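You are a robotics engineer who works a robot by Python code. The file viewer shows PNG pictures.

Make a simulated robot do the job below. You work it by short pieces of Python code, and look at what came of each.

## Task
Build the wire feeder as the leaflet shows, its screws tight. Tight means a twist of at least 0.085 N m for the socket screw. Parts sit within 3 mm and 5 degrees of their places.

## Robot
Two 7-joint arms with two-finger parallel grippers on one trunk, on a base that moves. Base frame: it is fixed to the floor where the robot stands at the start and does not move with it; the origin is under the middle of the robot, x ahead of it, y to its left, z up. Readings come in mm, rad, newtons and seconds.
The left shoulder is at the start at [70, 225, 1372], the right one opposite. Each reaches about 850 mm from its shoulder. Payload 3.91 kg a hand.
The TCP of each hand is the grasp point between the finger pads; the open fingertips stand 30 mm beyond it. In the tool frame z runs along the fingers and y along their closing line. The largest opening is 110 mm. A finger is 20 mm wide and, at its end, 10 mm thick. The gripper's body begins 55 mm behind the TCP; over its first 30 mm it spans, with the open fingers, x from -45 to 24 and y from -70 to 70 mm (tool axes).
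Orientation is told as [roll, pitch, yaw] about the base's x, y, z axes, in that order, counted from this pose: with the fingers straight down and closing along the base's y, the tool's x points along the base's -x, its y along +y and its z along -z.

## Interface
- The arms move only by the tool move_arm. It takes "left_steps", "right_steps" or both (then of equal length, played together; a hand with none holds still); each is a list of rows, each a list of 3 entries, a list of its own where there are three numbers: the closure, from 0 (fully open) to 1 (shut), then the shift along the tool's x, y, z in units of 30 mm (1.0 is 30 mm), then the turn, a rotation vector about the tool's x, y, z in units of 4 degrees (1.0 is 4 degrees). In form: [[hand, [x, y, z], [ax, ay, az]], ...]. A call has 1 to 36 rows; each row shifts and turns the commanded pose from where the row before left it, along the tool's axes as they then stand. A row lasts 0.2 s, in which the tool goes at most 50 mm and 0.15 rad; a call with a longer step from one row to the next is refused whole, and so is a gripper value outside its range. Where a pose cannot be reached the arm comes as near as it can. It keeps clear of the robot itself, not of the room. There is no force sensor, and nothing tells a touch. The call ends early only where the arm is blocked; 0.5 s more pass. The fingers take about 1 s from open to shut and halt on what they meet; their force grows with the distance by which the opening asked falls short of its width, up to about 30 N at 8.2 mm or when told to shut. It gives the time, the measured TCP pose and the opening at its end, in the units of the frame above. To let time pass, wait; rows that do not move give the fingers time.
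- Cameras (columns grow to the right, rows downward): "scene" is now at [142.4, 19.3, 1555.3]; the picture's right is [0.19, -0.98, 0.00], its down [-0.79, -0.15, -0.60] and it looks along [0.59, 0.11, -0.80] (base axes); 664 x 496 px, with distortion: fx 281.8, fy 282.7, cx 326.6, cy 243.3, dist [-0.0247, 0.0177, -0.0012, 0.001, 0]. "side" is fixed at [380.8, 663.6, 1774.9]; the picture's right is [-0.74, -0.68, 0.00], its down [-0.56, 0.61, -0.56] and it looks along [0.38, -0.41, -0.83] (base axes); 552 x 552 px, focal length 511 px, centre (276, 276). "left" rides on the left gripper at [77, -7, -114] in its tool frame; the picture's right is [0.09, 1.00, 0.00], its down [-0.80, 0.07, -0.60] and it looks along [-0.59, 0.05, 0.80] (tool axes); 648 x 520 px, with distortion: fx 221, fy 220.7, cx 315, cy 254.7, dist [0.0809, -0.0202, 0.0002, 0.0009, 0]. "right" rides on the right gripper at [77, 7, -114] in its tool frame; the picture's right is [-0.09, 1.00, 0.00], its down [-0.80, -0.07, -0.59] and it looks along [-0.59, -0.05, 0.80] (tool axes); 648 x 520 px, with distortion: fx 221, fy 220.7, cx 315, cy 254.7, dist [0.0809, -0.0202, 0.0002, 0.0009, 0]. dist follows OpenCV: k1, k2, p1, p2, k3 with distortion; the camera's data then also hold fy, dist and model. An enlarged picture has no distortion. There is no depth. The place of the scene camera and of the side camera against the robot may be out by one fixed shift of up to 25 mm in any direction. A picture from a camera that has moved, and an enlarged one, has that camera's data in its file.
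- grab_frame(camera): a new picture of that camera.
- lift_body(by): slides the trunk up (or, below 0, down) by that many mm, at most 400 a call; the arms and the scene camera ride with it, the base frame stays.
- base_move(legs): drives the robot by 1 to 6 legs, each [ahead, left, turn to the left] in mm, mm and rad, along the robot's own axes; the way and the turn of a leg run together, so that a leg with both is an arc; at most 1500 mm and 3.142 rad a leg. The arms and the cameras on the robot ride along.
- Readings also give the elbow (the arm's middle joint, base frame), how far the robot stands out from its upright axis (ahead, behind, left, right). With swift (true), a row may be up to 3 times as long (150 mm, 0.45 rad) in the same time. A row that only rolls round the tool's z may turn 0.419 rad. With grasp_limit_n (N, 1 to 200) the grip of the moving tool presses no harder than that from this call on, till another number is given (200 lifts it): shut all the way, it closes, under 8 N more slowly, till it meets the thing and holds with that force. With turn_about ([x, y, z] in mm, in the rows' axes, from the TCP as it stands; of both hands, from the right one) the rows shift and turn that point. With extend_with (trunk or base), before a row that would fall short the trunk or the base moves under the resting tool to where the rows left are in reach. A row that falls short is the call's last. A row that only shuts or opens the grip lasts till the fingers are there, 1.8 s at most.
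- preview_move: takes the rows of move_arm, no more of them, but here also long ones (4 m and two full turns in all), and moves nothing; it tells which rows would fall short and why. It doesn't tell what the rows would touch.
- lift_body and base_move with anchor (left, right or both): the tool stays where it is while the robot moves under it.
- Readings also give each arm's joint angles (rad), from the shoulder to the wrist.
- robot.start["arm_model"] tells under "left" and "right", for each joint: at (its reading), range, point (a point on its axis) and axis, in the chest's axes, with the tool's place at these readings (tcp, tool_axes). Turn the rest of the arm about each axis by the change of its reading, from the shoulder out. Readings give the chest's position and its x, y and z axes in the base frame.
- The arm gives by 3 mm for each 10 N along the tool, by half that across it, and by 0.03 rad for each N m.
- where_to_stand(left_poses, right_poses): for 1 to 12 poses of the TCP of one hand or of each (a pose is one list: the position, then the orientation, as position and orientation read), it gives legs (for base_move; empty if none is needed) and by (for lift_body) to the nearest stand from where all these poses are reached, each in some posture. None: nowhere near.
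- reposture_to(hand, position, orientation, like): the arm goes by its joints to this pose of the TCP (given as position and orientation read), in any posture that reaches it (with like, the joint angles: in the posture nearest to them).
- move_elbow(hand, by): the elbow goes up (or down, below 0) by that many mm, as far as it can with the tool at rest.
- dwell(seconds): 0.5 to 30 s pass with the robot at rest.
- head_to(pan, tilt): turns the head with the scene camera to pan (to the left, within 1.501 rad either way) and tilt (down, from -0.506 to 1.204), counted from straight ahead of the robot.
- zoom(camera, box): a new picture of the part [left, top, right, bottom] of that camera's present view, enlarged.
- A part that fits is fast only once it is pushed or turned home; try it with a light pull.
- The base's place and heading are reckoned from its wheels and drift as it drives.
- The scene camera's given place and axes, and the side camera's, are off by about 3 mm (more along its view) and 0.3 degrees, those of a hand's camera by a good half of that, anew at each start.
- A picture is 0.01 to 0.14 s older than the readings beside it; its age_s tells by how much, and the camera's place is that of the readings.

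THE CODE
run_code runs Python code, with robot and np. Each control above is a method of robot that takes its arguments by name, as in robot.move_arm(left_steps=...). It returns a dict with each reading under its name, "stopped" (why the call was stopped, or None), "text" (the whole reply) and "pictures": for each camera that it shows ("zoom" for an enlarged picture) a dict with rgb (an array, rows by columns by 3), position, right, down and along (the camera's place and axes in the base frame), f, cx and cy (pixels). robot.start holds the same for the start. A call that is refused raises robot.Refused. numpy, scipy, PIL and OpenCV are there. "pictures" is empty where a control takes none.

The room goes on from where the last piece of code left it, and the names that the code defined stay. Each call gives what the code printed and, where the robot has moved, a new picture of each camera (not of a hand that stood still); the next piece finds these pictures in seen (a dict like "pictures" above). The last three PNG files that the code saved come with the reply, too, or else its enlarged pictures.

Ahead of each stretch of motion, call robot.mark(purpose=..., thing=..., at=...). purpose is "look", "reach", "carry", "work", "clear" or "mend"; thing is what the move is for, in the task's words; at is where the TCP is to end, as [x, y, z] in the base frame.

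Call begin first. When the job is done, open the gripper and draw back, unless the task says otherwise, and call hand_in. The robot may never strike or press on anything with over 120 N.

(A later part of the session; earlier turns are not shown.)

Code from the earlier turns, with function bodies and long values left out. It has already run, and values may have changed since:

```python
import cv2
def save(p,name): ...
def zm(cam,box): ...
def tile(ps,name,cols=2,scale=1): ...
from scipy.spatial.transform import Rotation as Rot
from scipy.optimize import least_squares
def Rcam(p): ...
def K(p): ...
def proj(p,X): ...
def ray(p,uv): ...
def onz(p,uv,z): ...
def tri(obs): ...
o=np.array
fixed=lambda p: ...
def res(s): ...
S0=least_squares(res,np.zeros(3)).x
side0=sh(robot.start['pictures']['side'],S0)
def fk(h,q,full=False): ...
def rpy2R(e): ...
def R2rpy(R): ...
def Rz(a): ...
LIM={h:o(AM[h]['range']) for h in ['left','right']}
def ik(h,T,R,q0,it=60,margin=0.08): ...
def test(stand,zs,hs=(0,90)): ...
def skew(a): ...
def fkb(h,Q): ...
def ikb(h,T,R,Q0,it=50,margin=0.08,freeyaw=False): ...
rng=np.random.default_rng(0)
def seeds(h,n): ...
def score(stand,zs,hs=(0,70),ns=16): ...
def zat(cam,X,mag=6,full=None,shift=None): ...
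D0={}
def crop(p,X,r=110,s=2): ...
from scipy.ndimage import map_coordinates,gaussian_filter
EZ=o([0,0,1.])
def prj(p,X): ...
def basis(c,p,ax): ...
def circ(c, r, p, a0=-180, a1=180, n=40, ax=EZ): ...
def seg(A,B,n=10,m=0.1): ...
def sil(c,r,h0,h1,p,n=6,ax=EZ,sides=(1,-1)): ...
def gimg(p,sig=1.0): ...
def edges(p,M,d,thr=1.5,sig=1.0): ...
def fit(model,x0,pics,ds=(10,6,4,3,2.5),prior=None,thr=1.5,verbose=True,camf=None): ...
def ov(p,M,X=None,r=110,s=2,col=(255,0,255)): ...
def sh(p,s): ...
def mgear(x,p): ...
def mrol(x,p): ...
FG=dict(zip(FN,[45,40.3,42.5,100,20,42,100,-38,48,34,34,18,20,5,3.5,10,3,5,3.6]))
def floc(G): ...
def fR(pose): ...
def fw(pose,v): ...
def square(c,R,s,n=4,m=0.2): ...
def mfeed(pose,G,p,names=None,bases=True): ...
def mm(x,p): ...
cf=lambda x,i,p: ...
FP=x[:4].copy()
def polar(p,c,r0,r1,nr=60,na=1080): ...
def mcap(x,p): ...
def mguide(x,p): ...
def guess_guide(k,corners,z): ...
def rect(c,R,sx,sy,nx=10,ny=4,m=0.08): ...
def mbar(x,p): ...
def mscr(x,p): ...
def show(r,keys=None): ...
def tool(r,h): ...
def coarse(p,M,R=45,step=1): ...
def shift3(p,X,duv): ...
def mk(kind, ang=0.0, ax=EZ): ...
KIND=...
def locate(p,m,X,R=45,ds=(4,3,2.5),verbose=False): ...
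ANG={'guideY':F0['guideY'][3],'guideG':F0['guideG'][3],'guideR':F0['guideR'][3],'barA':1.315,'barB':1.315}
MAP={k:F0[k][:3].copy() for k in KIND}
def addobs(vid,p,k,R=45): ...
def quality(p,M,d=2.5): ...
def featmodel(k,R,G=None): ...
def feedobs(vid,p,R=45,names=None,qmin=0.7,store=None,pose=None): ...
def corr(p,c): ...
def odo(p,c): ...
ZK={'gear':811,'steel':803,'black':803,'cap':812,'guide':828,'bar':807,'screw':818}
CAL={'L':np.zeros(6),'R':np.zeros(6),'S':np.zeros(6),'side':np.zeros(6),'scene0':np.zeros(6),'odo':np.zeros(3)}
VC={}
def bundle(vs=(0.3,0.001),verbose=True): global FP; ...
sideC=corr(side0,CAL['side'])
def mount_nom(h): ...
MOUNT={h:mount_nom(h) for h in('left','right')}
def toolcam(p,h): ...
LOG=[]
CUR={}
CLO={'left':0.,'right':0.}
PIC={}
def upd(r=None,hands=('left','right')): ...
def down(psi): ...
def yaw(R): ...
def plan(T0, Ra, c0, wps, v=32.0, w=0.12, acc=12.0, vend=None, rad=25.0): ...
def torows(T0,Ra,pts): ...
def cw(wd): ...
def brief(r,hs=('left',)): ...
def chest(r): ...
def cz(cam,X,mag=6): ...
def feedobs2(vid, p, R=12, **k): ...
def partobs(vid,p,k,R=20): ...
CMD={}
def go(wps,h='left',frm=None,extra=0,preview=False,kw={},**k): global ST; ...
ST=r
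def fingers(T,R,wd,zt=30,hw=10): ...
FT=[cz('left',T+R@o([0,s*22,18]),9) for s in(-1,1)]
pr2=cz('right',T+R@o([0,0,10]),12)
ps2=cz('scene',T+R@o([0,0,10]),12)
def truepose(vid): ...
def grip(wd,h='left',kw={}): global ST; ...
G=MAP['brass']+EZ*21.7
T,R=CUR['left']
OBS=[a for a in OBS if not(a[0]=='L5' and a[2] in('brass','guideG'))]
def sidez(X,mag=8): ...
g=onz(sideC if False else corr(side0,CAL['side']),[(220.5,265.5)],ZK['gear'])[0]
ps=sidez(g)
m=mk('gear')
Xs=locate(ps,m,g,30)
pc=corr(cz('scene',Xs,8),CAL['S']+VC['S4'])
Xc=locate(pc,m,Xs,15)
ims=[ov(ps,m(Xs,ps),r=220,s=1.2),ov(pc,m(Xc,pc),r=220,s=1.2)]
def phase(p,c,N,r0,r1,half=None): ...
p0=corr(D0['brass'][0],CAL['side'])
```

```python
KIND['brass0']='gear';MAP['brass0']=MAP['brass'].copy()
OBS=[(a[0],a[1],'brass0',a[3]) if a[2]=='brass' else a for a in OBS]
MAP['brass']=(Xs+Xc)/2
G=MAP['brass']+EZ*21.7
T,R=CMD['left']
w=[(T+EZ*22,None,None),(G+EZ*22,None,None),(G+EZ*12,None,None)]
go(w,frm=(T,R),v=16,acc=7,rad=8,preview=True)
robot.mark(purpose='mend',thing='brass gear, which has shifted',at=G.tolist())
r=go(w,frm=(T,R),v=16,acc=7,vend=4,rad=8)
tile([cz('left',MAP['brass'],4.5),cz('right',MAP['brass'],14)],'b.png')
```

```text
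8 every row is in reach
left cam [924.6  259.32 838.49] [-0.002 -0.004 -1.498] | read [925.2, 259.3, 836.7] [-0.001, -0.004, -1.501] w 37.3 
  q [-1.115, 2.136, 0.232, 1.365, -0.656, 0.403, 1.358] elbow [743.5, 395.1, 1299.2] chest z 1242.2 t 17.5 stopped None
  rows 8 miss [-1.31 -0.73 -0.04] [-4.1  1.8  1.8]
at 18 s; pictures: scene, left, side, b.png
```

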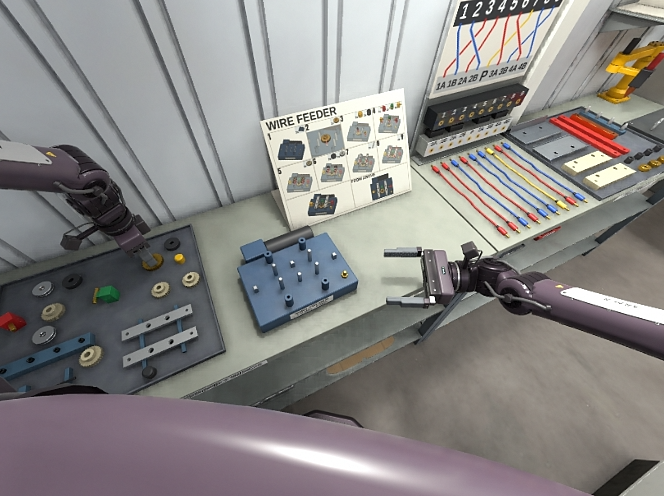

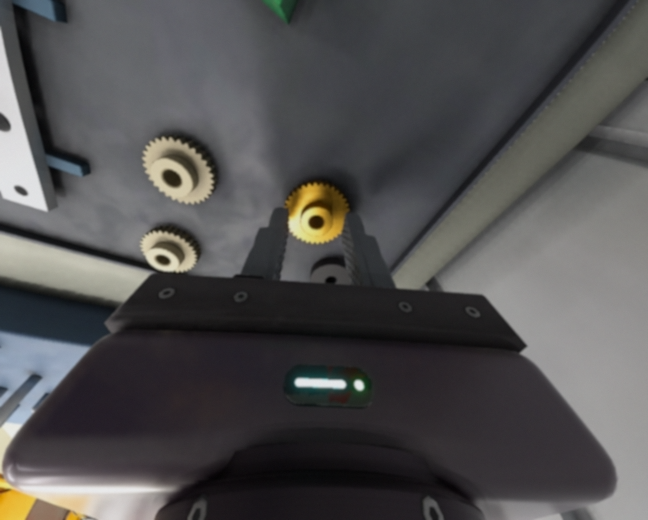

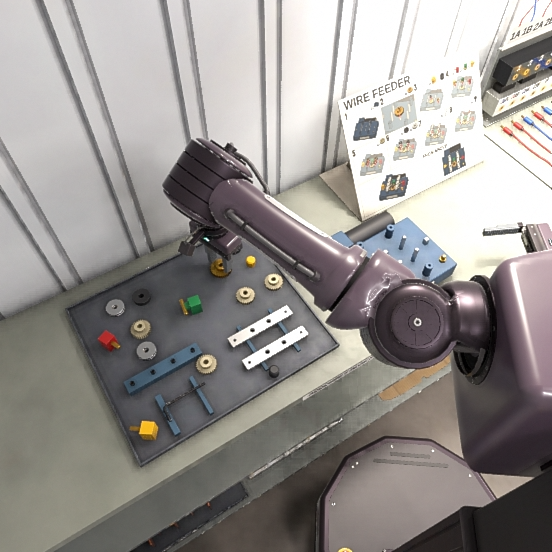

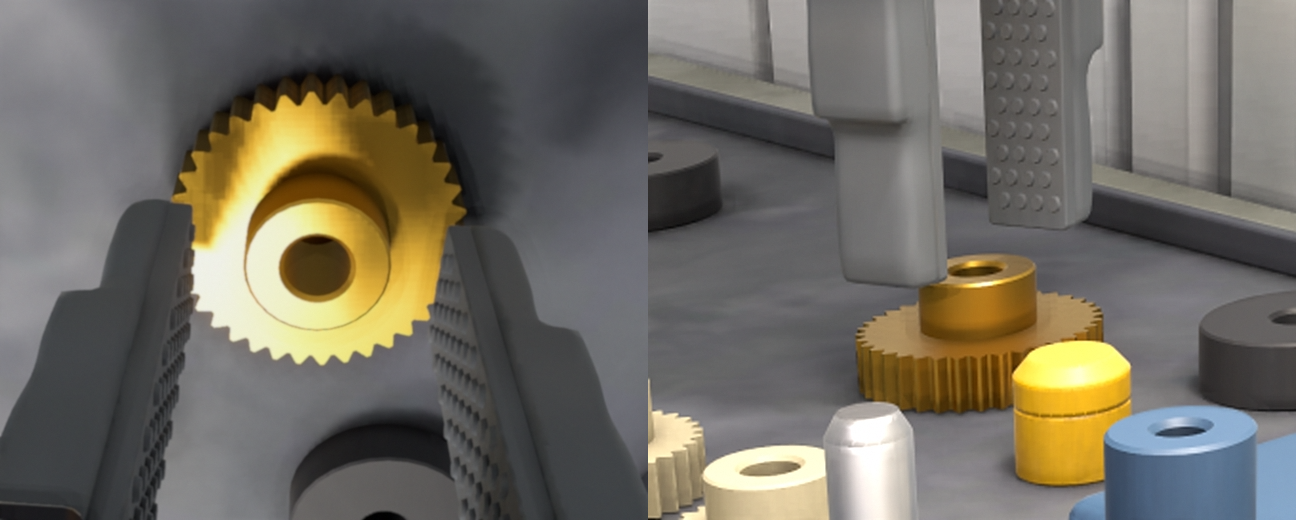

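```python
def upd(r=None,hands=('left','right')):
    for h in hands:
        p=robot.grab_frame(camera=h)['pictures'][h];PIC[h]=p;Tc,Rc=toolcam(p,h)
        if r is not None:
            T,R=tool(r,h);LOG.append((h,(T,R),{k:p[k] for k in('position','right','down','along')},r[h+'_joint angles'],r['chest position']))
            CUR[h]=((T+Tc)/2,Rc@Rot.from_rotvec(Rot.from_matrix(Rc.T@R).as_rotvec()/2).as_matrix())
        else:CUR[h]=(Tc,Rc)
upd(ST)
def campose(h,T,R):
    t,Rc=MOUNT[h];Rw=Rc@R.T;return {'position':T+R@t,'right':Rw[0],'down':Rw[1],'along':Rw[2]}
def at(p,h,T,R):
    # the picture p with the (calibrated) camera of hand h at tool pose T,R
    q=dict(p);q.update(corr(campose(h,T,R),CAL[h[0].upper()]));return q
def hz(h,X,mag=5,pose=None):
    T,R=pose or CUR[h];z=zat(h,X,mag,at(PIC[h],h,T,R));return at(z,h,T,R)
def WP(k): return fw(FP,floc(FG)[k[1:]]) if k[0]=='F' and k not in MAP else MAP[k]
def solvepose(h,obs,sig=(0.5,0.0009),verbose=True):
    T0,Ra=CUR[h]
    def P(x):return T0+x[:3],Rot.from_rotvec(x[3:]*1e-3).as_matrix()@Ra
    def rs(x):
        T,R=P(x);r=[]
        for p,X,uv in obs:
            q=at(p,h,T,R);e=X-q['position'];D=np.linalg.norm(e);r.append((e-ray(q,uv)[0]*D)/np.hypot(.12,D*2.5e-4))
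        return np.concatenate(r+[x[:3]/sig[0],x[3:]*1e-3/sig[1]])
    n=6
    def loss(z):
        m=len(z)-n;out=np.vstack([np.log1p(z),1/(1+z),-1/(1+z)**2]);out[:,m:]=np.vstack([z[m:],np.ones(n),np.zeros(n)]);return out
    x=least_squares(rs,np.zeros(6)).x;x=least_squares(rs,x,loss=loss,f_scale=2).x
    if verbose:print('  pose',h,x.round(2),'res',np.linalg.norm(rs(x)[:-6].reshape(-1,3),axis=1).round(1))
    return P(x)
def thumb(p,M,sz=160):
    uv=prj(p,M[:,:3]);rr=int(np.abs(uv-uv.mean(0)).max()*1.2)+6
    return cv2.resize(ov(p,M,r=rr,s=max(1,round(sz/2/rr))),(sz,sz),interpolation=cv2.INTER_AREA)
VID=[10]
def look_parts(names,R=20,keep=True):
    obs=[];VID[0]+=1;global ims
    for k in names:
        m=mk(KIND[k],ANG.get(k,0));D=np.linalg.norm(MAP[k]-PIC['left']['position']);sz={'bar':160,'screw':20}.get(KIND[k],45)
        p=hz('left',MAP[k],float(np.clip(D/sz*1.1,1.6,6)));X=locate(p,m,MAP[k],R);q=quality(p,m(X,p));uv=prj(p,X)[0]
        ims.append(thumb(p,m(X,p)));print('  ',k,(X-MAP[k]).round(2),'q %.2f'%q)
        if q>0.5:
            obs.append((p,MAP[k],uv))
            if keep:
                raw=dict(p);raw.update(campose('left',*CUR['left']));raw.pop('_R');OBS.append(('L%d'%VID[0],raw,k,uv))
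    return obs
def teeth(c,N,rr,rt,ph,R=np.eye(3),n=2):
    out=[];P=lambda r,a:c+R@o([r*np.cos(a),r*np.sin(a),0])
    for i in range(N):
        a=ph+2*np.pi*i/N;d=np.pi/N
        out+=[seg(P(rr,a-d),P(rt,a),n,0.33),seg(P(rt,a),P(rr,a+d),n,0.33)]
    return np.vstack(out)
ims=[];obs=look_parts(['brass','g1','g2']);T,R=solvepose('left',obs);print(T,R2rpy(R))
p=hz('left',MAP['brass'],5.5,(T,R));p1=hz('left',MAP['g1'],5,(T,R))
for pp,k,N,rr in[(p,'brass',36,23.2),(p1,'g1',30,19.2)]:
    c=MAP[k]-EZ*9.8;ph=phase(pp,c,N,rr+1,rr+1.8)[0]
    x=fit(lambda x,p:teeth(o([x[0],x[1],c[2]]),N,x[2],x[3],x[4]),[c[0],c[1],rr,rr+2.5,ph],[pp],ds=(4,3,2));print(k,x[:2]-c[:2])
    ims.append(ov(pp,teeth(o([x[0],x[1],c[2]]),N,x[2],x[3],x[4]),r=230,s=1.6))
tile(ims[-2:],'b.png')
```

```text
brass [-0.81 -0.63  0.  ] q 0.60
   g1 [-0.78 -0.56  0.  ] q 0.50
   g2 [-0.88 -0.37  0.  ] q 0.65
  pose left [ 0.8   0.45 -0.11 -0.06  0.13  0.41] res [0.9 0.6]
[925.7   259.757 837.488] [-0.002 -0.004 -1.499]
  fit [925.79 259.51  23.08  26.06   0.02] inl 115/144 med 0.07
brass [-0.115 -0.547]
  fit [830.65 274.88  19.12  22.06  -0.08] inl 120/120 med 0.08
g1 [-0.257 -0.359]
at 18 s; pictures: b.png
```

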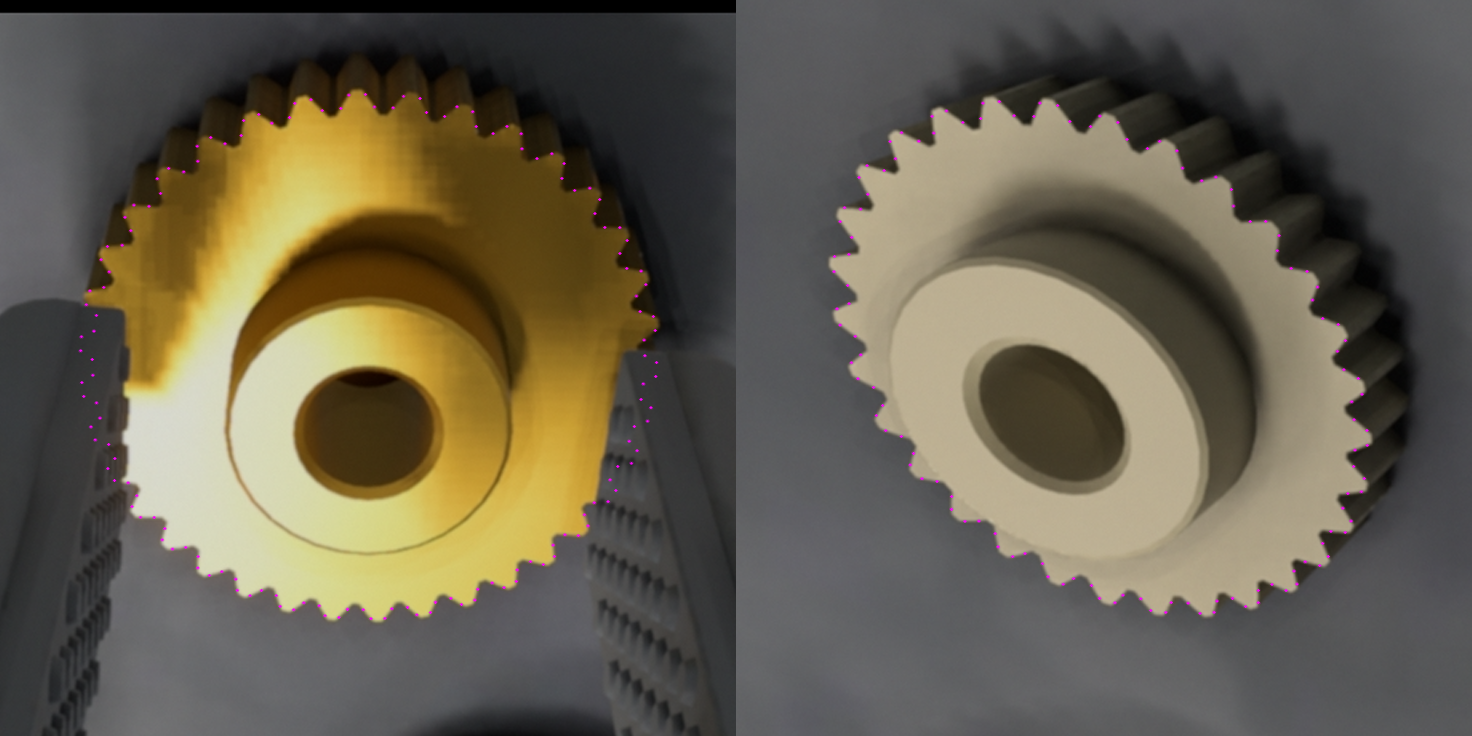

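```python
c=o([x[0],x[1],MAP['g1'][2]-9.8])
def mh(y,p):return np.vstack([circ(c+EZ*y[0],y[1],p,n=60),circ(c+EZ*y[0],y[2],p,n=40),circ(c,y[3],p,-70,70,20),sil(c,y[3],0,y[0]-1,p)])
y=fit(mh,[9.2,11.6,6,12.1],[p1],ds=(3,2,1.5,1.5));
def mh2(y,p):return np.vstack([circ(c+EZ*y[0],y[1],p,110,250,n=20),circ(c+EZ*y[0],y[1],p,-70,70,n=20)[:0]])
tile([ov(p1,mh(y,p1),r=130,s=4),ov(corr(cz('right',MAP['brass'],14),CAL['R']+VC['R4']),mk('gear')(MAP['brass'],corr(PIC['right'],CAL['R']+VC['R4'])),r=130,s=4)],'b.png')
```

```text
fit [ 9.53 12.01  6.23 12.01] inl 66/132 med 0.30
at 18 s; pictures: none, as the robot has not moved
```

```python
tile([ov(p1,mh(y,p1),r=130,s=4)],'a.png',1)
G=o([925.85,259.75,MAP['brass'][2]+21.9])
robot.mark(purpose='reach',thing='brass gear',at=G.tolist())
r=go([(G,down(-1.5),None)],frm=(T,R),v=6,acc=4)
pa_=hz('left',MAP['brass'],4.5)
r=grip(14)
tile([pa_,hz('left',MAP['brass'],4.5),cz('right',MAP['brass'],14)],'b.png')
```

```text
left cam [924.46 260.8  827.54] [ 0.003  0.001 -1.498] | read [924.1, 260.7, 827.2] [0.004, 0.0, -1.498] w 37.3 
  q [-1.145, 2.162, 0.209, 1.358, -0.607, 0.405, 1.391] elbow [742.1, 387.1, 1292.6] chest z 1243.5 t 18.6 stopped None
  rows 3 miss [-1.39  1.05  0.81] [ 1.  -2.8  2.1]
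left cam [924.74 259.66 827.71] [ 0.002  0.    -1.498] | read [924.3, 259.6, 827.6] [0.002, 0.0, -1.498] w 23.4 
  q [-1.147, 2.164, 0.213, 1.356, -0.607, 0.407, 1.393] elbow [742.5, 383.6, 1297.1] chest z 1243.5 t 19.5 stopped None
at 20 s; pictures: scene, left, side, a.png, b.png
```

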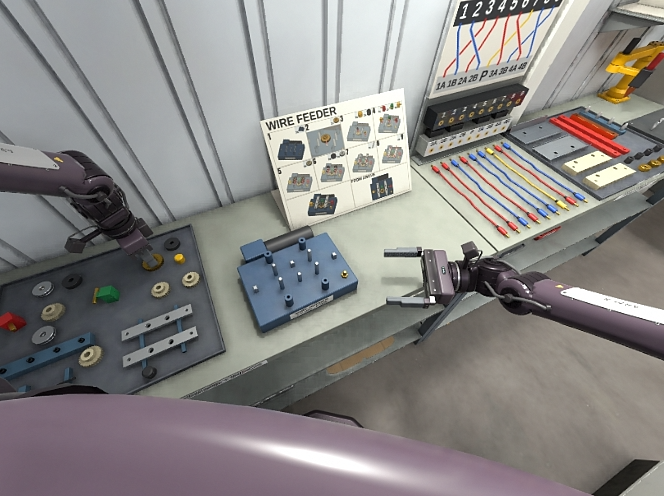

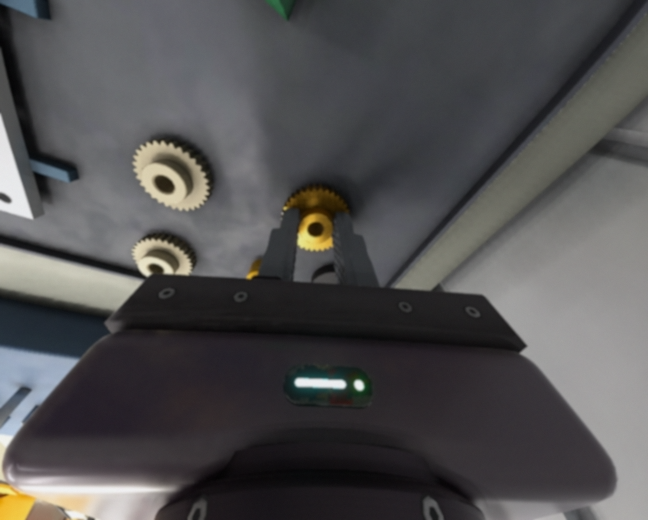

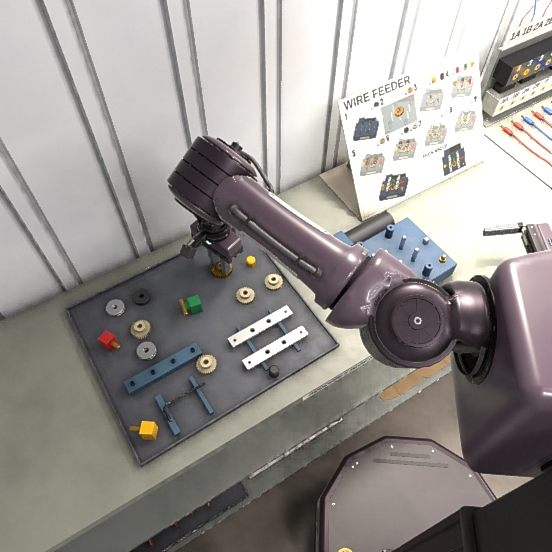

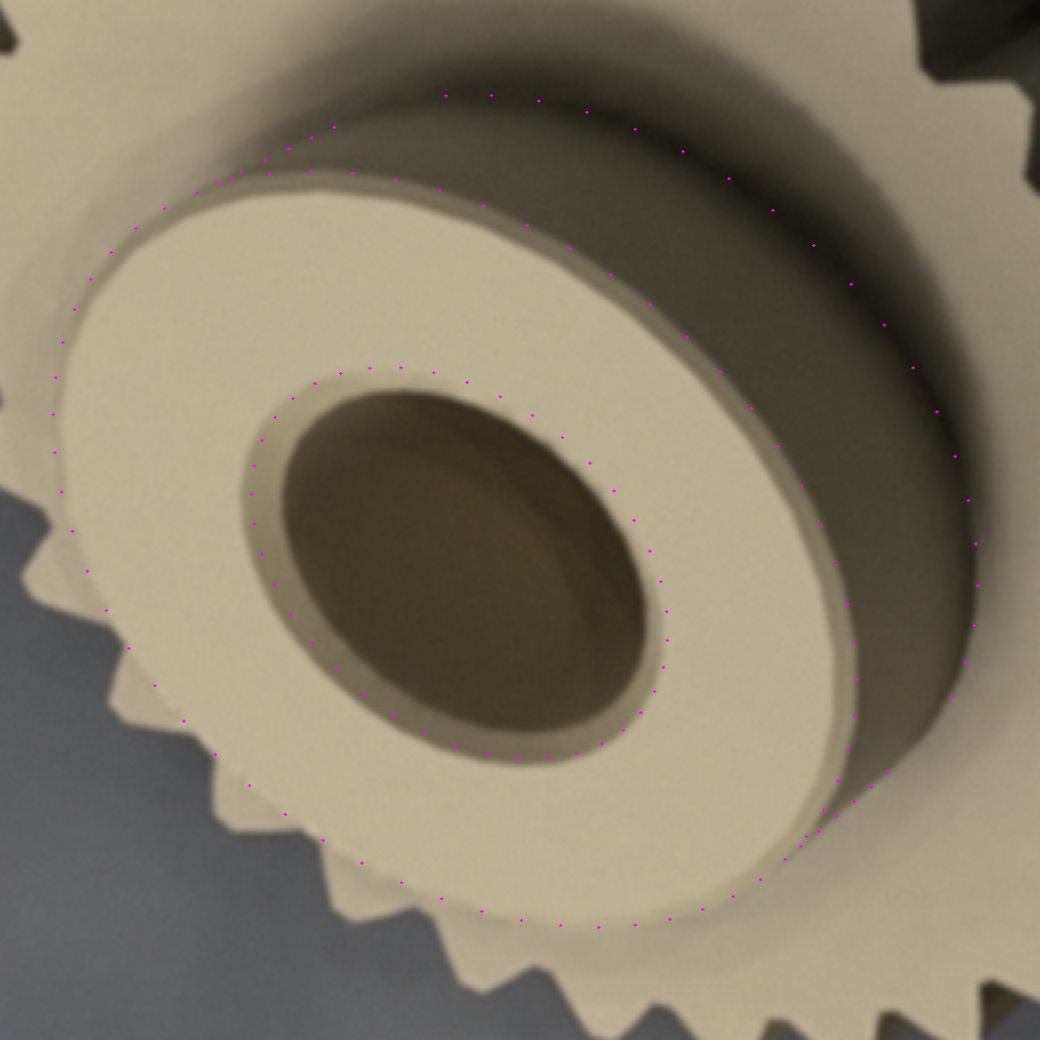

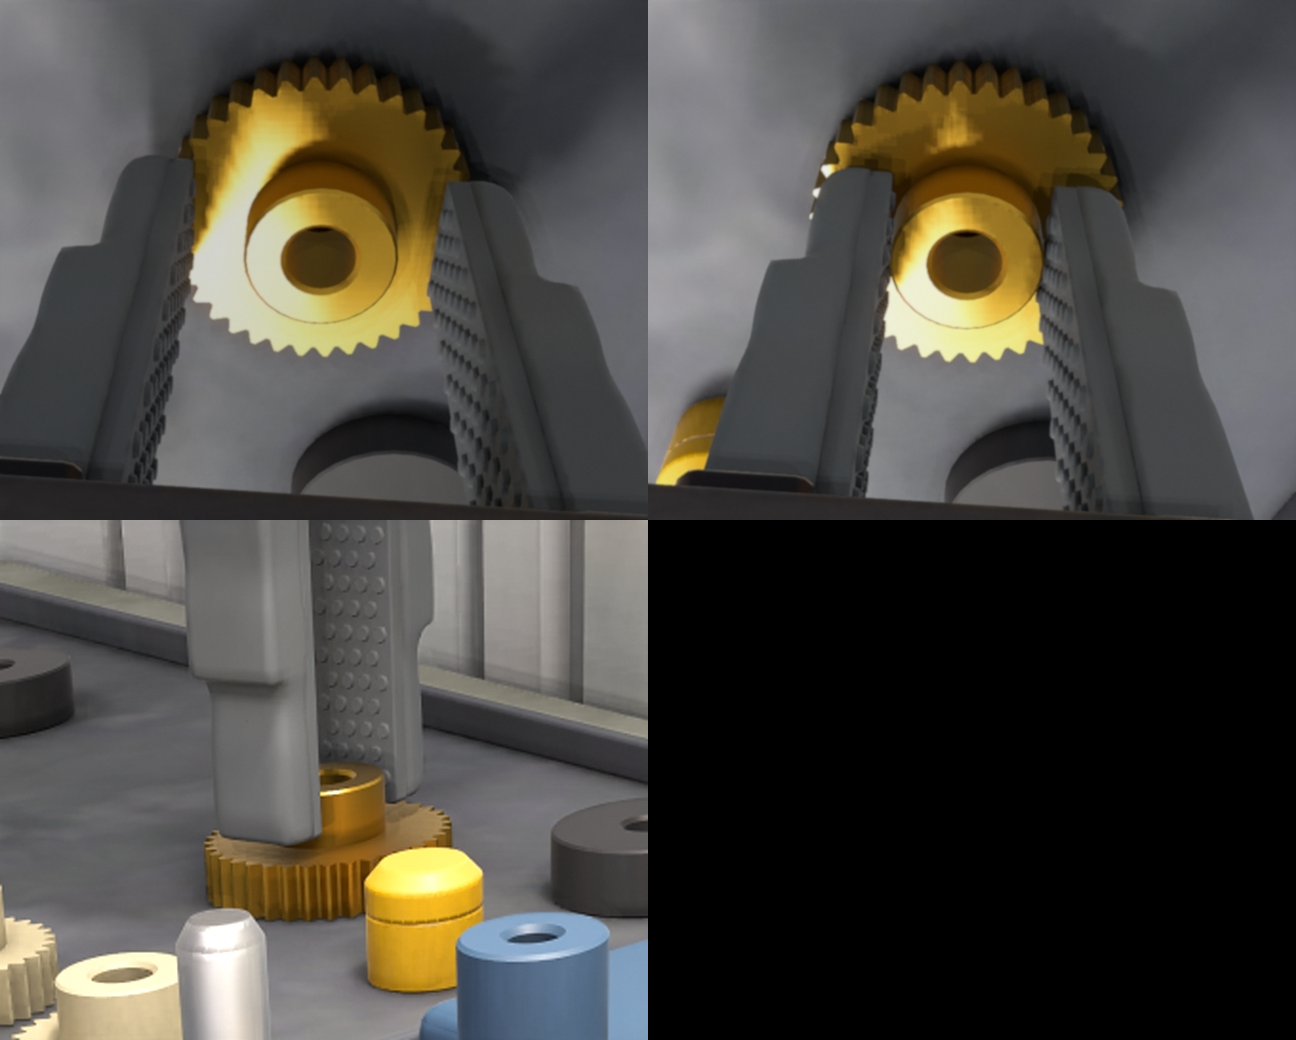

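```python
GEAR={'brass':(36,23.1,26.08),'g':(30,19.12,22.06)}
def FW(k): return fw(FP,floc(FG)[k])
PSB=FP[3]-np.pi/2
T,R=CUR['left'];H=FW('C')+EZ*(42.6+5)
w=[(o([T[0],T[1],935]),None,None),(o([H[0],H[1],940]),down(PSB),None),(H,None,None)]
go(w,rad=40,vend=5,preview=True)
robot.mark(purpose='carry',thing='brass gear to the centre pin',at=(H-EZ*36).tolist())
r=go(w,rad=40,vend=5)
tile([hz('left',FW('C'),2.2),hz('right',FW('C'),6)],'b.png',2,1.2)
```

```text
21 left hand would fall short: row 17, 18, 19, 20 (row 17: joint 1, 2 at its end (1 is at the shoulder); short by 6.0 mm and 0.0 rad; another posture of the arm reaches the last pose; with extend_with the robot looks for a place from which the rows are in reach)
left cam [631.3   23.6  938.45] [-0.003 -0.004 -1.792] | read [630.7, 23.8, 938.0] [-0.003, -0.004, -1.792] w 23.4 
  q [-1.148, 2.552, 0.906, 1.927, -1.056, 0.185, 1.941] elbow [718.4, 268.3, 1340.3] chest z 1242.7 t 24.1 stopped None
  rows 21 miss [18.15 17.65 33.99] [-3.3  3.7 11.7]
at 24 s; pictures: scene, left, side, b.png
```

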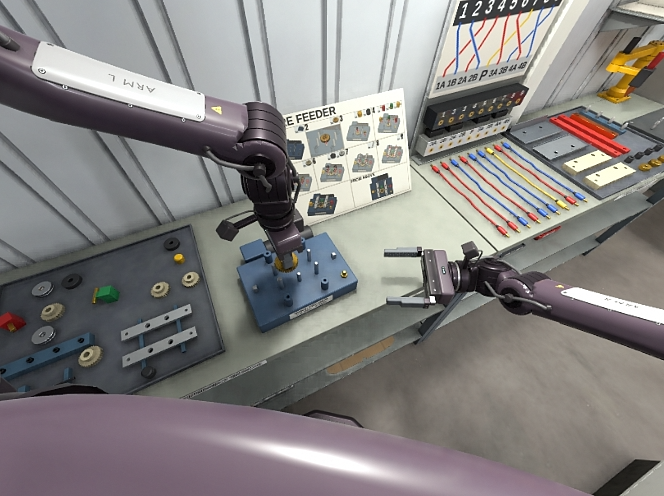

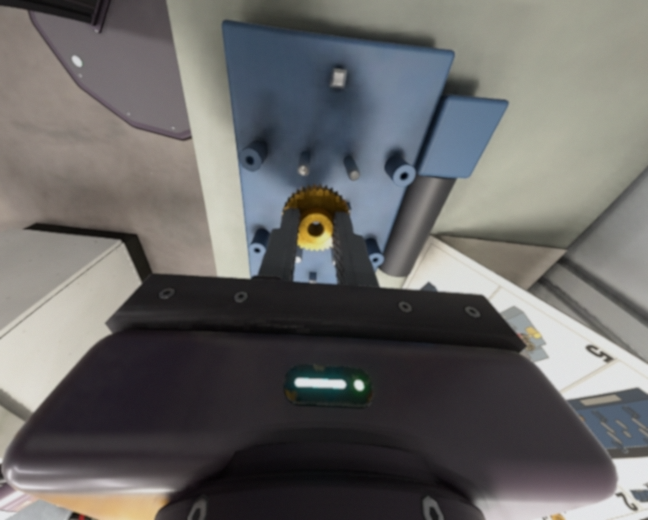

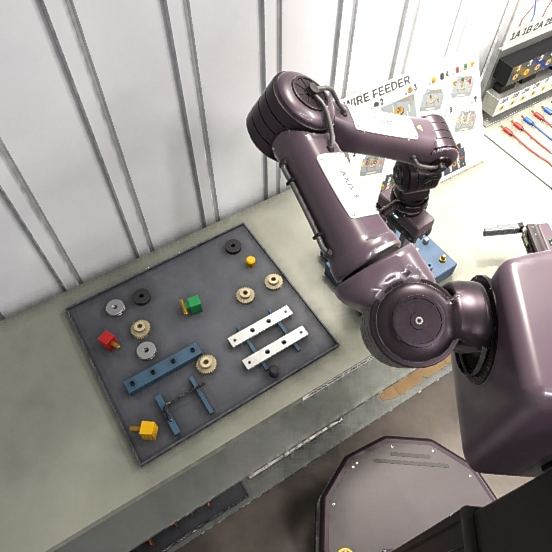

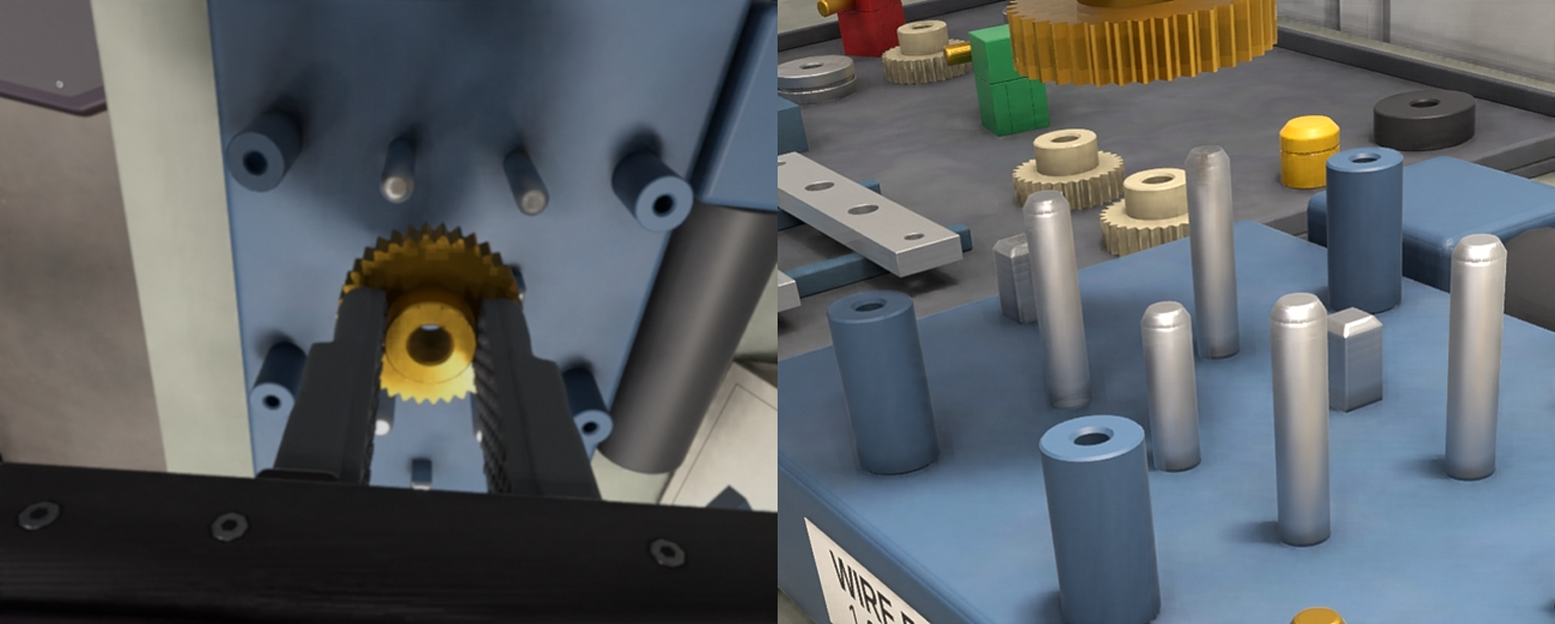

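```python
Cc,Rc_=chest(ST)
def sols(X,psi,n=150,margin=0.05):
    Q,e=ikb('left',Rc_.T@(o(X)-Cc),Rc_.T@down(psi),seeds('left',n),margin=margin,it=70,freeyaw=True);Q=Q[(e<1e-3)&(Q[:,1]<1.57)]
    Q[:,6]=(Q[:,6]+np.pi)%(2*np.pi)-np.pi
    El=(fkb('left',Q)[2][:,3])@Rc_.T+Cc;i=np.argsort(Q[:,2]);return Q[i],El[i]
def marg(Q): return np.minimum(Q-LIM['left'][:,0],LIM['left'][:,1]-Q)[:,:6].min(1)
for name,X,psi in [('C',FW('C')+EZ*25,PSB),('C hi',FW('C')+EZ*150,PSB),('nip',FW('nip')+EZ*25,PSB),('gY',FW('gY')+EZ*30,PSB),('sA',MAP['sA']+EZ*22,-.3),('kB',MAP['kB']+EZ*22,-.3),('g3',MAP['g3']+EZ*22,-.3),('capK',MAP['capK']+EZ*22,-.3),('guideY',MAP['guideY']+EZ*15,.67)]:
    Q,El=sols(X,psi);print(name,len(Q));last=-9
    for q,el,m in zip(Q,El,marg(Q)):
        if q[2]-last>0.3:print('   ',q.round(2),el.round(),round(m,2));last=q[2]
```

```text
C 32
    [ 2.01  0.31 -2.52  1.84 -0.71  0.22  2.08] [ 678.  198. 1352.] 0.05
    [ 1.72  0.54 -2.09  1.79 -1.11  0.03  1.88] [ 722.  239. 1272.] 0.35
    [ 1.49  0.62 -1.78  1.75 -1.32 -0.11  1.79] [ 729.  257. 1218.] 0.14
C hi 26
    [ 2.38  0.33 -2.51  1.97 -0.74  0.49  2.14] [ 646.  248. 1441.] 0.05
    [ 2.16  0.52 -2.21  1.93 -1.1   0.36  2.  ] [ 697.  262. 1381.] 0.36
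    [ 1.9   0.62 -1.89  1.89 -1.37  0.22  1.91] [ 723.  267. 1320.] 0.09
nip 69
    [ 1.95 -0.04 -2.52  1.57 -0.61  0.38  2.28] [ 606.  121. 1339.] 0.05
    [ 1.76  0.13 -2.21  1.51 -0.96  0.22  2.05] [ 652.  141. 1287.] 0.35
    [ 1.5   0.25 -1.84  1.44 -1.27 -0.03  1.86] [ 675.  162. 1218.] 0.19
    [ 0.41  0.01 -0.72  1.55  0.78 -1.96 -0.98] [522. 248. 973.] 0.05
    [ 0.27 -0.13 -0.41  1.61 -0.02 -1.9  -0.46] [471. 254. 962.] 0.11
gY 33
    [ 2.    0.72 -2.52  2.02 -0.85  0.03  1.82] [ 731.  304. 1325.] 0.05
    [ 1.64  0.92 -2.03  1.98 -1.18 -0.12  1.69] [ 748.  348. 1249.] 0.29
    [ 1.39  0.97 -1.71  1.96 -1.33 -0.21  1.63] [ 746.  363. 1207.] 0.13
sA 64
    [ 1.35  1.18 -2.52  0.55 -0.64  0.82  2.01] [ 734.  436. 1201.] 0.05
    [ 1.14  1.11 -2.17  0.32 -0.89  0.81  1.74] [ 732.  419. 1171.] 0.29
    [ 0.68  1.07  0.38  0.08 -0.94 -1.04  0.4 ] [ 718.  447. 1149.] 0.05
    [ 0.44  0.96  0.78  0.36 -0.86 -1.27  0.29] [ 696.  452. 1104.] 0.33
kB 90
    [ 1.66  0.87 -2.52  1.03 -0.79  0.46  2.48] [ 747.  338. 1246.] 0.05
    [ 1.28  0.96 -1.69  0.87 -1.19  0.11  2.1 ] [ 743.  365. 1188.] 0.28
    [ 1.12  0.96 -1.36  0.81 -1.28 -0.07  1.98] [ 737.  369. 1166.] 0.18
    [ 0.96  0.91 -0.95  0.75 -1.37 -0.32  1.86] [ 729.  370. 1140.] 0.1
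    [ 0.64  0.58  0.34  0.72 -1.41 -1.34  1.37] [ 681.  338. 1056.] 0.06
    [ 0.51  0.34  0.64  1.02 -0.81 -1.65  0.68] [ 628.  311. 1007.] 0.36
    [ 1.17  0.15  1.42  0.73  1.4  -0.42 -1.79] [ 668.  187. 1130.] 0.07
    [ 1.31  0.16  1.77  0.81  1.29 -0.08 -1.96] [ 677.  180. 1165.] 0.18
    [ 1.46  0.21  2.08  0.9   1.11  0.21 -2.16] [ 688.  182. 1202.] 0.35
    [ 1.66  0.32  2.48  1.04  0.74  0.49 -2.52] [ 705.  203. 1251.] 0.09
g3 70
    [-0.32  0.18  0.75  1.86  1.13 -1.96 -1.2 ] [452. 460. 961.] 0.05
    [-0.09 -0.09  1.1   1.95  0.18 -1.84 -0.68] [429. 368. 943.] 0.17
    [ 0.3  -0.11  1.58  1.88 -1.   -1.92 -0.02] [492. 281. 956.] 0.08
    [ 1.23  0.16  1.89  1.81  1.4  -0.39 -2.97] [ 671.  185. 1139.] 0.07
    [ 2.75  1.04  2.23  1.95 -0.18  0.12  2.46] [ 695.  473. 1367.] 0.22
capK 67
    [-0.65  0.2   0.28  2.22  1.42 -1.9  -0.93] [397. 524. 998.] 0.05
    [-0.51 -0.28  0.61  2.3   0.52 -1.75 -0.58] [311. 413. 981.] 0.12
    [ 1.19 -0.33  1.93  2.22  1.42 -0.58 -2.9 ] [ 553.  100. 1129.] 0.05
    [ 1.57 -0.1   2.24  2.26  1.02 -0.41 -3.03] [ 625.  115. 1231.] 0.25
guideY 56
    [-0.28  0.2   1.25  1.66  1.05 -1.96 -0.69] [463. 466. 963.] 0.05
    [-0.02  0.09  1.58  1.76  0.08 -1.85 -0.1 ] [479. 392. 946.] 0.16
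    [ 2.29  1.04  1.89  1.73  0.58  0.21 -2.82] [ 723.  442. 1329.] 0.68
at 24 s; pictures: none, as the robot has not moved
```

```python
TG={'C':(FW('C')+EZ*10,),'Chi':(FW('C')+EZ*85,),'nip':(FW('nip')+EZ*15,),'niphi':(FW('nip')+EZ*90,),'gYhi':(FW('gY')+EZ*95,),'pFL':(FW('pFL')+EZ*37,),'pFLhi':(FW('pFL')+EZ*85,),'pRR':(FW('pRR')+EZ*37,)}
for k in ['sA','kB','kA','guideR','guideY','g3','capK','barB','scr1']:
    TG[k]=(MAP[k]+EZ*20,)
for k in ['g3','capK','barB','guideY']:TG[k+'hi']=(MAP[k]+EZ*80,)
print('     ',' '.join('%7s'%k for k in TG))
for zc in [1270,1300,1330,1360,1400]:
    C2=Cc.copy();C2[2]=zc;row=[]
    for k,(X,) in TG.items():
        sdq=o([0.3,0.1,0.3,1.5,0,-1.6,0])+rng.normal(0,.5,(80,7))
        Q,e=ikb('left',Rc_.T@(X-C2),Rc_.T@down(-1),np.clip(sdq,LIM['left'][:,0],LIM['left'][:,1]),margin=0.02,it=50,freeyaw=True);Q=Q[(e<1e-3)&(Q[:,1]<1.57)&(Q[:,5]<-0.8)]
        row.append(marg(Q).max() if len(Q) else -1)
    print(zc,' ',' '.join('%7.2f'%m for m in row))
```

```text
C     Chi     nip   niphi    gYhi     pFL   pFLhi     pRR      sA      kB      kA  guideR  guideY      g3    capK    barB    scr1    g3hi  capKhi  barBhi guideYhi
1270      0.14   -1.00    0.20   -1.00   -1.00    0.06   -1.00    0.14    0.54    0.50    0.62    0.49    0.22    0.26    0.27    0.29    0.29    0.09    0.15    0.15    0.05
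1300      0.23    0.02    0.29    0.09   -1.00    0.15   -1.00    0.22    0.30    0.61    0.63    0.60    0.30    0.32    0.21    0.32    0.38    0.17    0.23    0.23    0.14
1330      0.31    0.10    0.30    0.17    0.11    0.23    0.09    0.30   -1.00    0.69    0.53    0.65    0.38    0.36    0.23    0.19    0.51    0.26    0.26    0.28    0.22
1360      0.39    0.19    0.34    0.24    0.19    0.32    0.18    0.37   -1.00    0.65    0.16    0.61    0.51    0.41    0.28    0.33    0.62    0.33    0.16    0.33    0.30
1400      0.48    0.30    0.40    0.30    0.31    0.43    0.29    0.46   -1.00    0.27   -1.00    0.19    0.57    0.51    0.50    0.52    0.77    0.37    0.27    0.21    0.42
at 24 s; pictures: none, as the robot has not moved
```

```python
C2=Cc.copy();C2[2]=1340
Q,e=ikb('right',Rc_.T@(CUR['right'][0]-C2),Rc_.T@CUR['right'][1],o([ST['right_joint angles']]),it=80);print(Q,e)
robot.mark(purpose='mend',thing='left arm posture (at its joint ends), holding the brass gear',at=(CUR['left'][0]+EZ*98).tolist())
r=robot.lift_body(by=98,anchor='right');upd(r);ST=r;brief(r,('left','right'))
Cc,Rc_=chest(ST)
XE=FW('C')*[1,1,0]+EZ*990
sdq=o([0.3,0.1,0.3,1.5,0,-1.6,0])+rng.normal(0,.5,(200,7))
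for z in (1000,980,960):
    XE[2]=z;Q,e=ikb('left',Rc_.T@(XE-Cc),Rc_.T@down(PSB),np.clip(sdq,LIM['left'][:,0],LIM['left'][:,1]),margin=0.02,it=60);Q=Q[(e<1e-3)&(Q[:,1]<1.57)&(Q[:,5]<-0.8)]
    print(z,len(Q),Q[marg(Q).argmax()] if len(Q) else None)
```

```text
[[ 0.863  0.561 -1.848  0.894  0.253  1.233 -2.193]] [0.]
left cam [ 631.11   23.36 1035.4 ] [-0.003 -0.004 -1.792] | read [630.7, 23.3, 1035.0] [-0.003, -0.004, -1.792] w 23.4 
  q [-1.154, 2.552, 0.908, 1.925, -1.058, 0.182, 1.939] elbow [722.2, 268.1, 1432.9] chest z 1339.6 t 26.3 stopped None
right cam [ 454.59 -151.36  878.17] [-0.034  1.467 -2.391] | read [453.8, -151.4, 877.8] [-0.035, 1.466, -2.391] w 109.5 
  q [0.864, 0.569, -1.868, 0.901, 0.305, 1.234, -2.157] elbow [105.2, -165.0, 1166.2] chest z 1339.6 t 26.3 stopped None
1000 0 None
980 190 [ 0.098 -0.024 -0.233  1.885  0.001 -1.985 -0.675]
960 194 [ 0.077 -0.02  -0.233  1.852  0.    -1.929 -0.675]
at 26 s; pictures: scene, left, side
```

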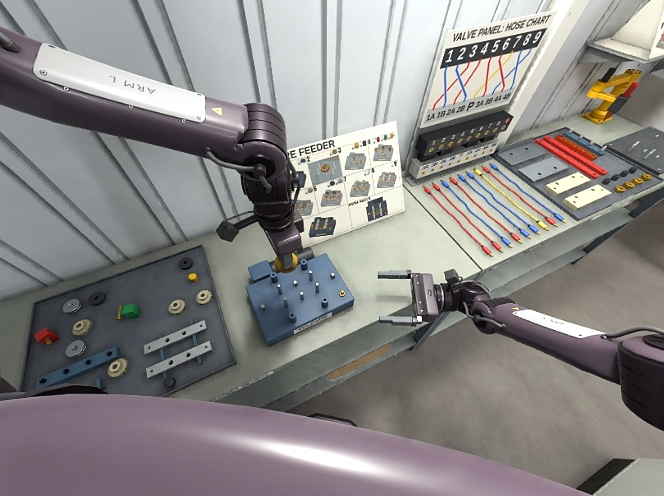

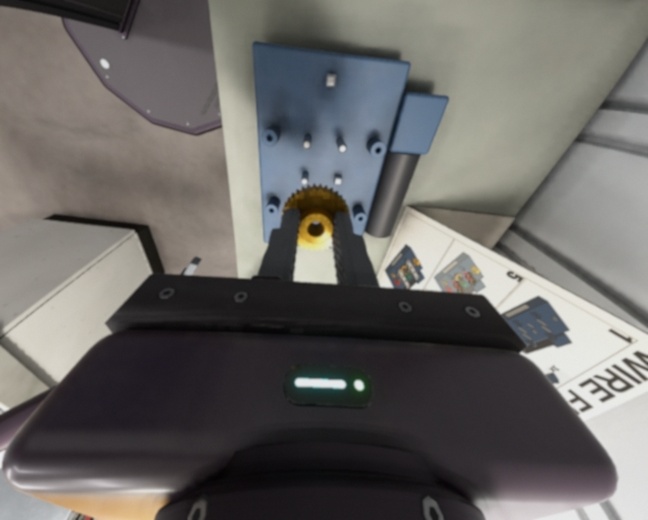

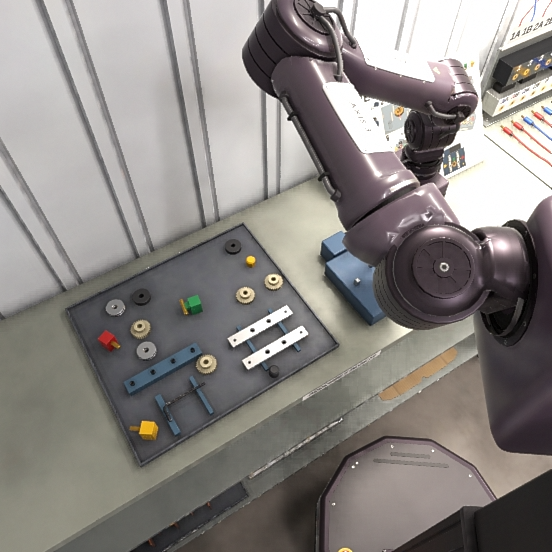

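```python
ims=[]
print(feedobs2('L12',cz('left',fw(FP,(-10,20,25)),3.6),14))
print(feedobs2('S12',cz('scene',fw(FP,(0,20,25)),6),14))
for X in [(-40,20,25),(60,0,25)]:print(feedobs2('R12',cz('right',fw(FP,X),5.5),16))
tile(ims,'a.png',10);bundle((0.7,0.0012))
q0=o(ST['left_joint angles']);q1=o([0.088,-0.022,-0.233,1.869,0,-1.957,-0.675])
for f in np.linspace(0,1,9):
    T,R=fk('left',q0+(q1-q0)*f);print((Cc+Rc_@T).round(),(Rc_@R)[:,2].round(2))
```

```text
['FC', 'FFL', 'FRL', 'FpFL', 'FpFR', 'FpRL', 'FpRR', 'FgG']
['FC', 'FFL', 'FFR', 'FRL', 'FRR', 'FpFL', 'FpFR', 'FgY', 'FgR', 'FgG', 'Fnip']
['FC', 'FFL', 'FFR', 'FRL', 'FRR', 'FpFR', 'FgG']
['FC', 'FFL', 'FFR', 'FRL', 'FRR', 'FpFR', 'FgR', 'FgG', 'Fnip']
L [-0.91 -0.7   2.34] [-2.4 -0.4  1.2] +- [0.83 0.7  0.83]
R [-1.57 -0.3   0.07] [ 0.1  0.4 -0.1] +- [0.74 0.53 0.87]
S [-4.68  3.59 -1.71] [-1.4 -6.   3.2] +- [1.   1.01 1.32]
side [-5.31  2.15 -9.35] [0.6 2.4 5.2] +- [1.79 1.82 1.62]
scene0 [-3.35 -1.79  3.29] [-1.9 -0.5  9.1] +- [1.52 1.6  1.73]
odo [ 2.9  -0.56  0.01] [] +- [1.33 1.6  0.  ]
side 52 rms 0.13  
scene0 19 rms 0.11  
L1 28 rms 0.08 [-0.22 -0.23  0.28] [-0.5  0.1 -0.9]
R1 11 rms 0.18 [-0.2   0.31 -0.23] [0.9 0.1 1.2]
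S1 10 rms 0.16 [ 0.01 -0.11 -0.2 ] [ 0.1 -0.1 -0.1]
L0 9 rms 0.09 [-0.01 -0.14  0.23] [-0.3 -0.8 -0.4]
R2 14 rms 0.23 [-0.87 -0.73  0.48] [-0.5  0.7 -0.6]
S2 20 rms 0.14 [ 0.   -0.03  0.12] [ 0.1 -0.2 -0. ]
L3 13 rms 0.09 [ 0.06  0.09 -0.95] [0.2 0.2 1. ]
L4 3 rms 0.06 [-0.61 -0.42  0.53] [-0.2  0.4  0.1]
R4 16 rms 0.06 [ 0.66 -0.18 -0.16] [-0.6 -1.  -0.5]
S4 17 rms 0.08 [-0.1   0.21  0.09] [-0.2 -0.2  0.2]
L5 1 rms 0.03 [0.55 0.58 0.4 ] [ 0.3 -0.4  0.2]
L11 2 rms 0.01 [ 0.21 -0.26  0.15] [-0.1 -0.2 -0.1]
L12 8 rms 0.15 [-0.18  0.23 -0.13] [0.2 0.6 0.3]
S12 11 rms 0.09 [ 0.06 -0.05 -0.02] [-0.1  0.1  0.1]
R12 16 rms 0.59 [ 0.07  0.53 -0.08] [ 0.2  0.3 -0.1]
FP [613.284   5.997 826.694  -0.233] +- [0.743 0.466 0.711 0.001] {'pa': 45.03, 'pb': 41.03, 'pf': 43.52, 'ga': 102.03, 'gb': 20.4, 'gg': 45.36, 'na': 100.04, 'nb': -37.48, 'hp': 42.44, 'hpost': 31.32, 'hg': 16.92, 'hn': 17.73}
{'gear': 805.08, 'steel': 797.04, 'black': 797.07, 'cap': 806.24, 'guide': 821.7, 'bar': 801.84, 'screw': 809.96}
[ 628.   24. 1036.] [-0. -0. -1.]
[ 769.   31. 1073.] [ 0.23 -0.27 -0.93]
[ 882.   85. 1102.] [ 0.48 -0.38 -0.79]
[ 949.  161. 1101.] [ 0.69 -0.32 -0.65]
[ 964.  226. 1062.] [ 0.78 -0.14 -0.6 ]
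[928. 246. 997.] [ 0.74  0.03 -0.67]
[850. 204. 937.] [ 0.57  0.11 -0.82]
[741. 112. 921.] [ 0.3   0.09 -0.95]
[613.   6. 970.] [ 0. -0. -1.]
at 26 s; pictures: a.png
```

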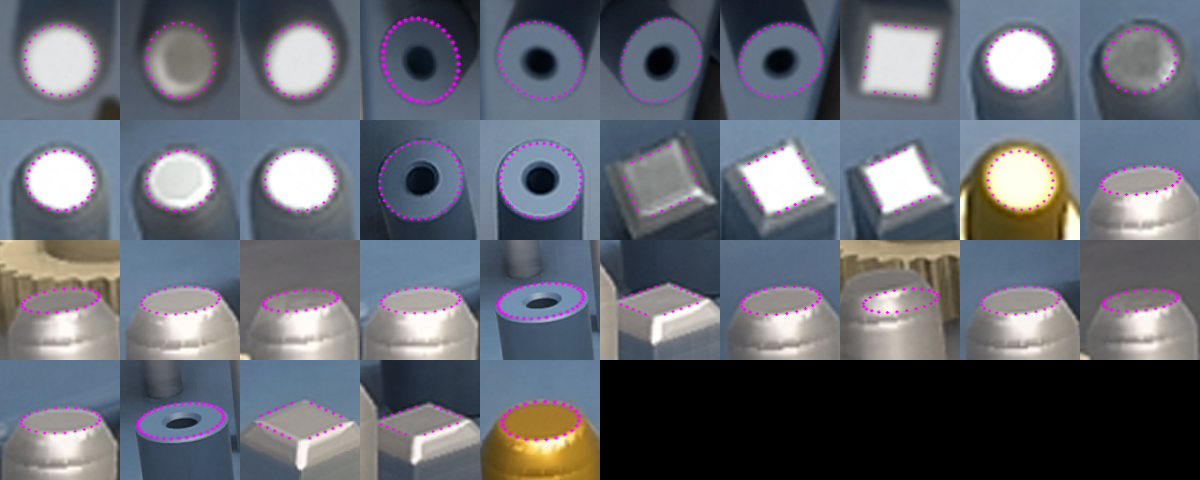

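```python
XE=FW('C')*[1,1,0]+EZ*972
robot.mark(purpose='mend',thing='left arm posture (elbow low), holding the brass gear',at=XE.tolist())
try:
    r=robot.reposture_to(hand='left',position=XE.tolist(),orientation=[0,0,float(PSB)],like=q1.tolist());upd(r);ST=r;brief(r,('left','right'))
except robot.Refused as e: print('refused',e)
```

```text
refused it found no way there; nothing moved
at 26 s; pictures: scene, side
```

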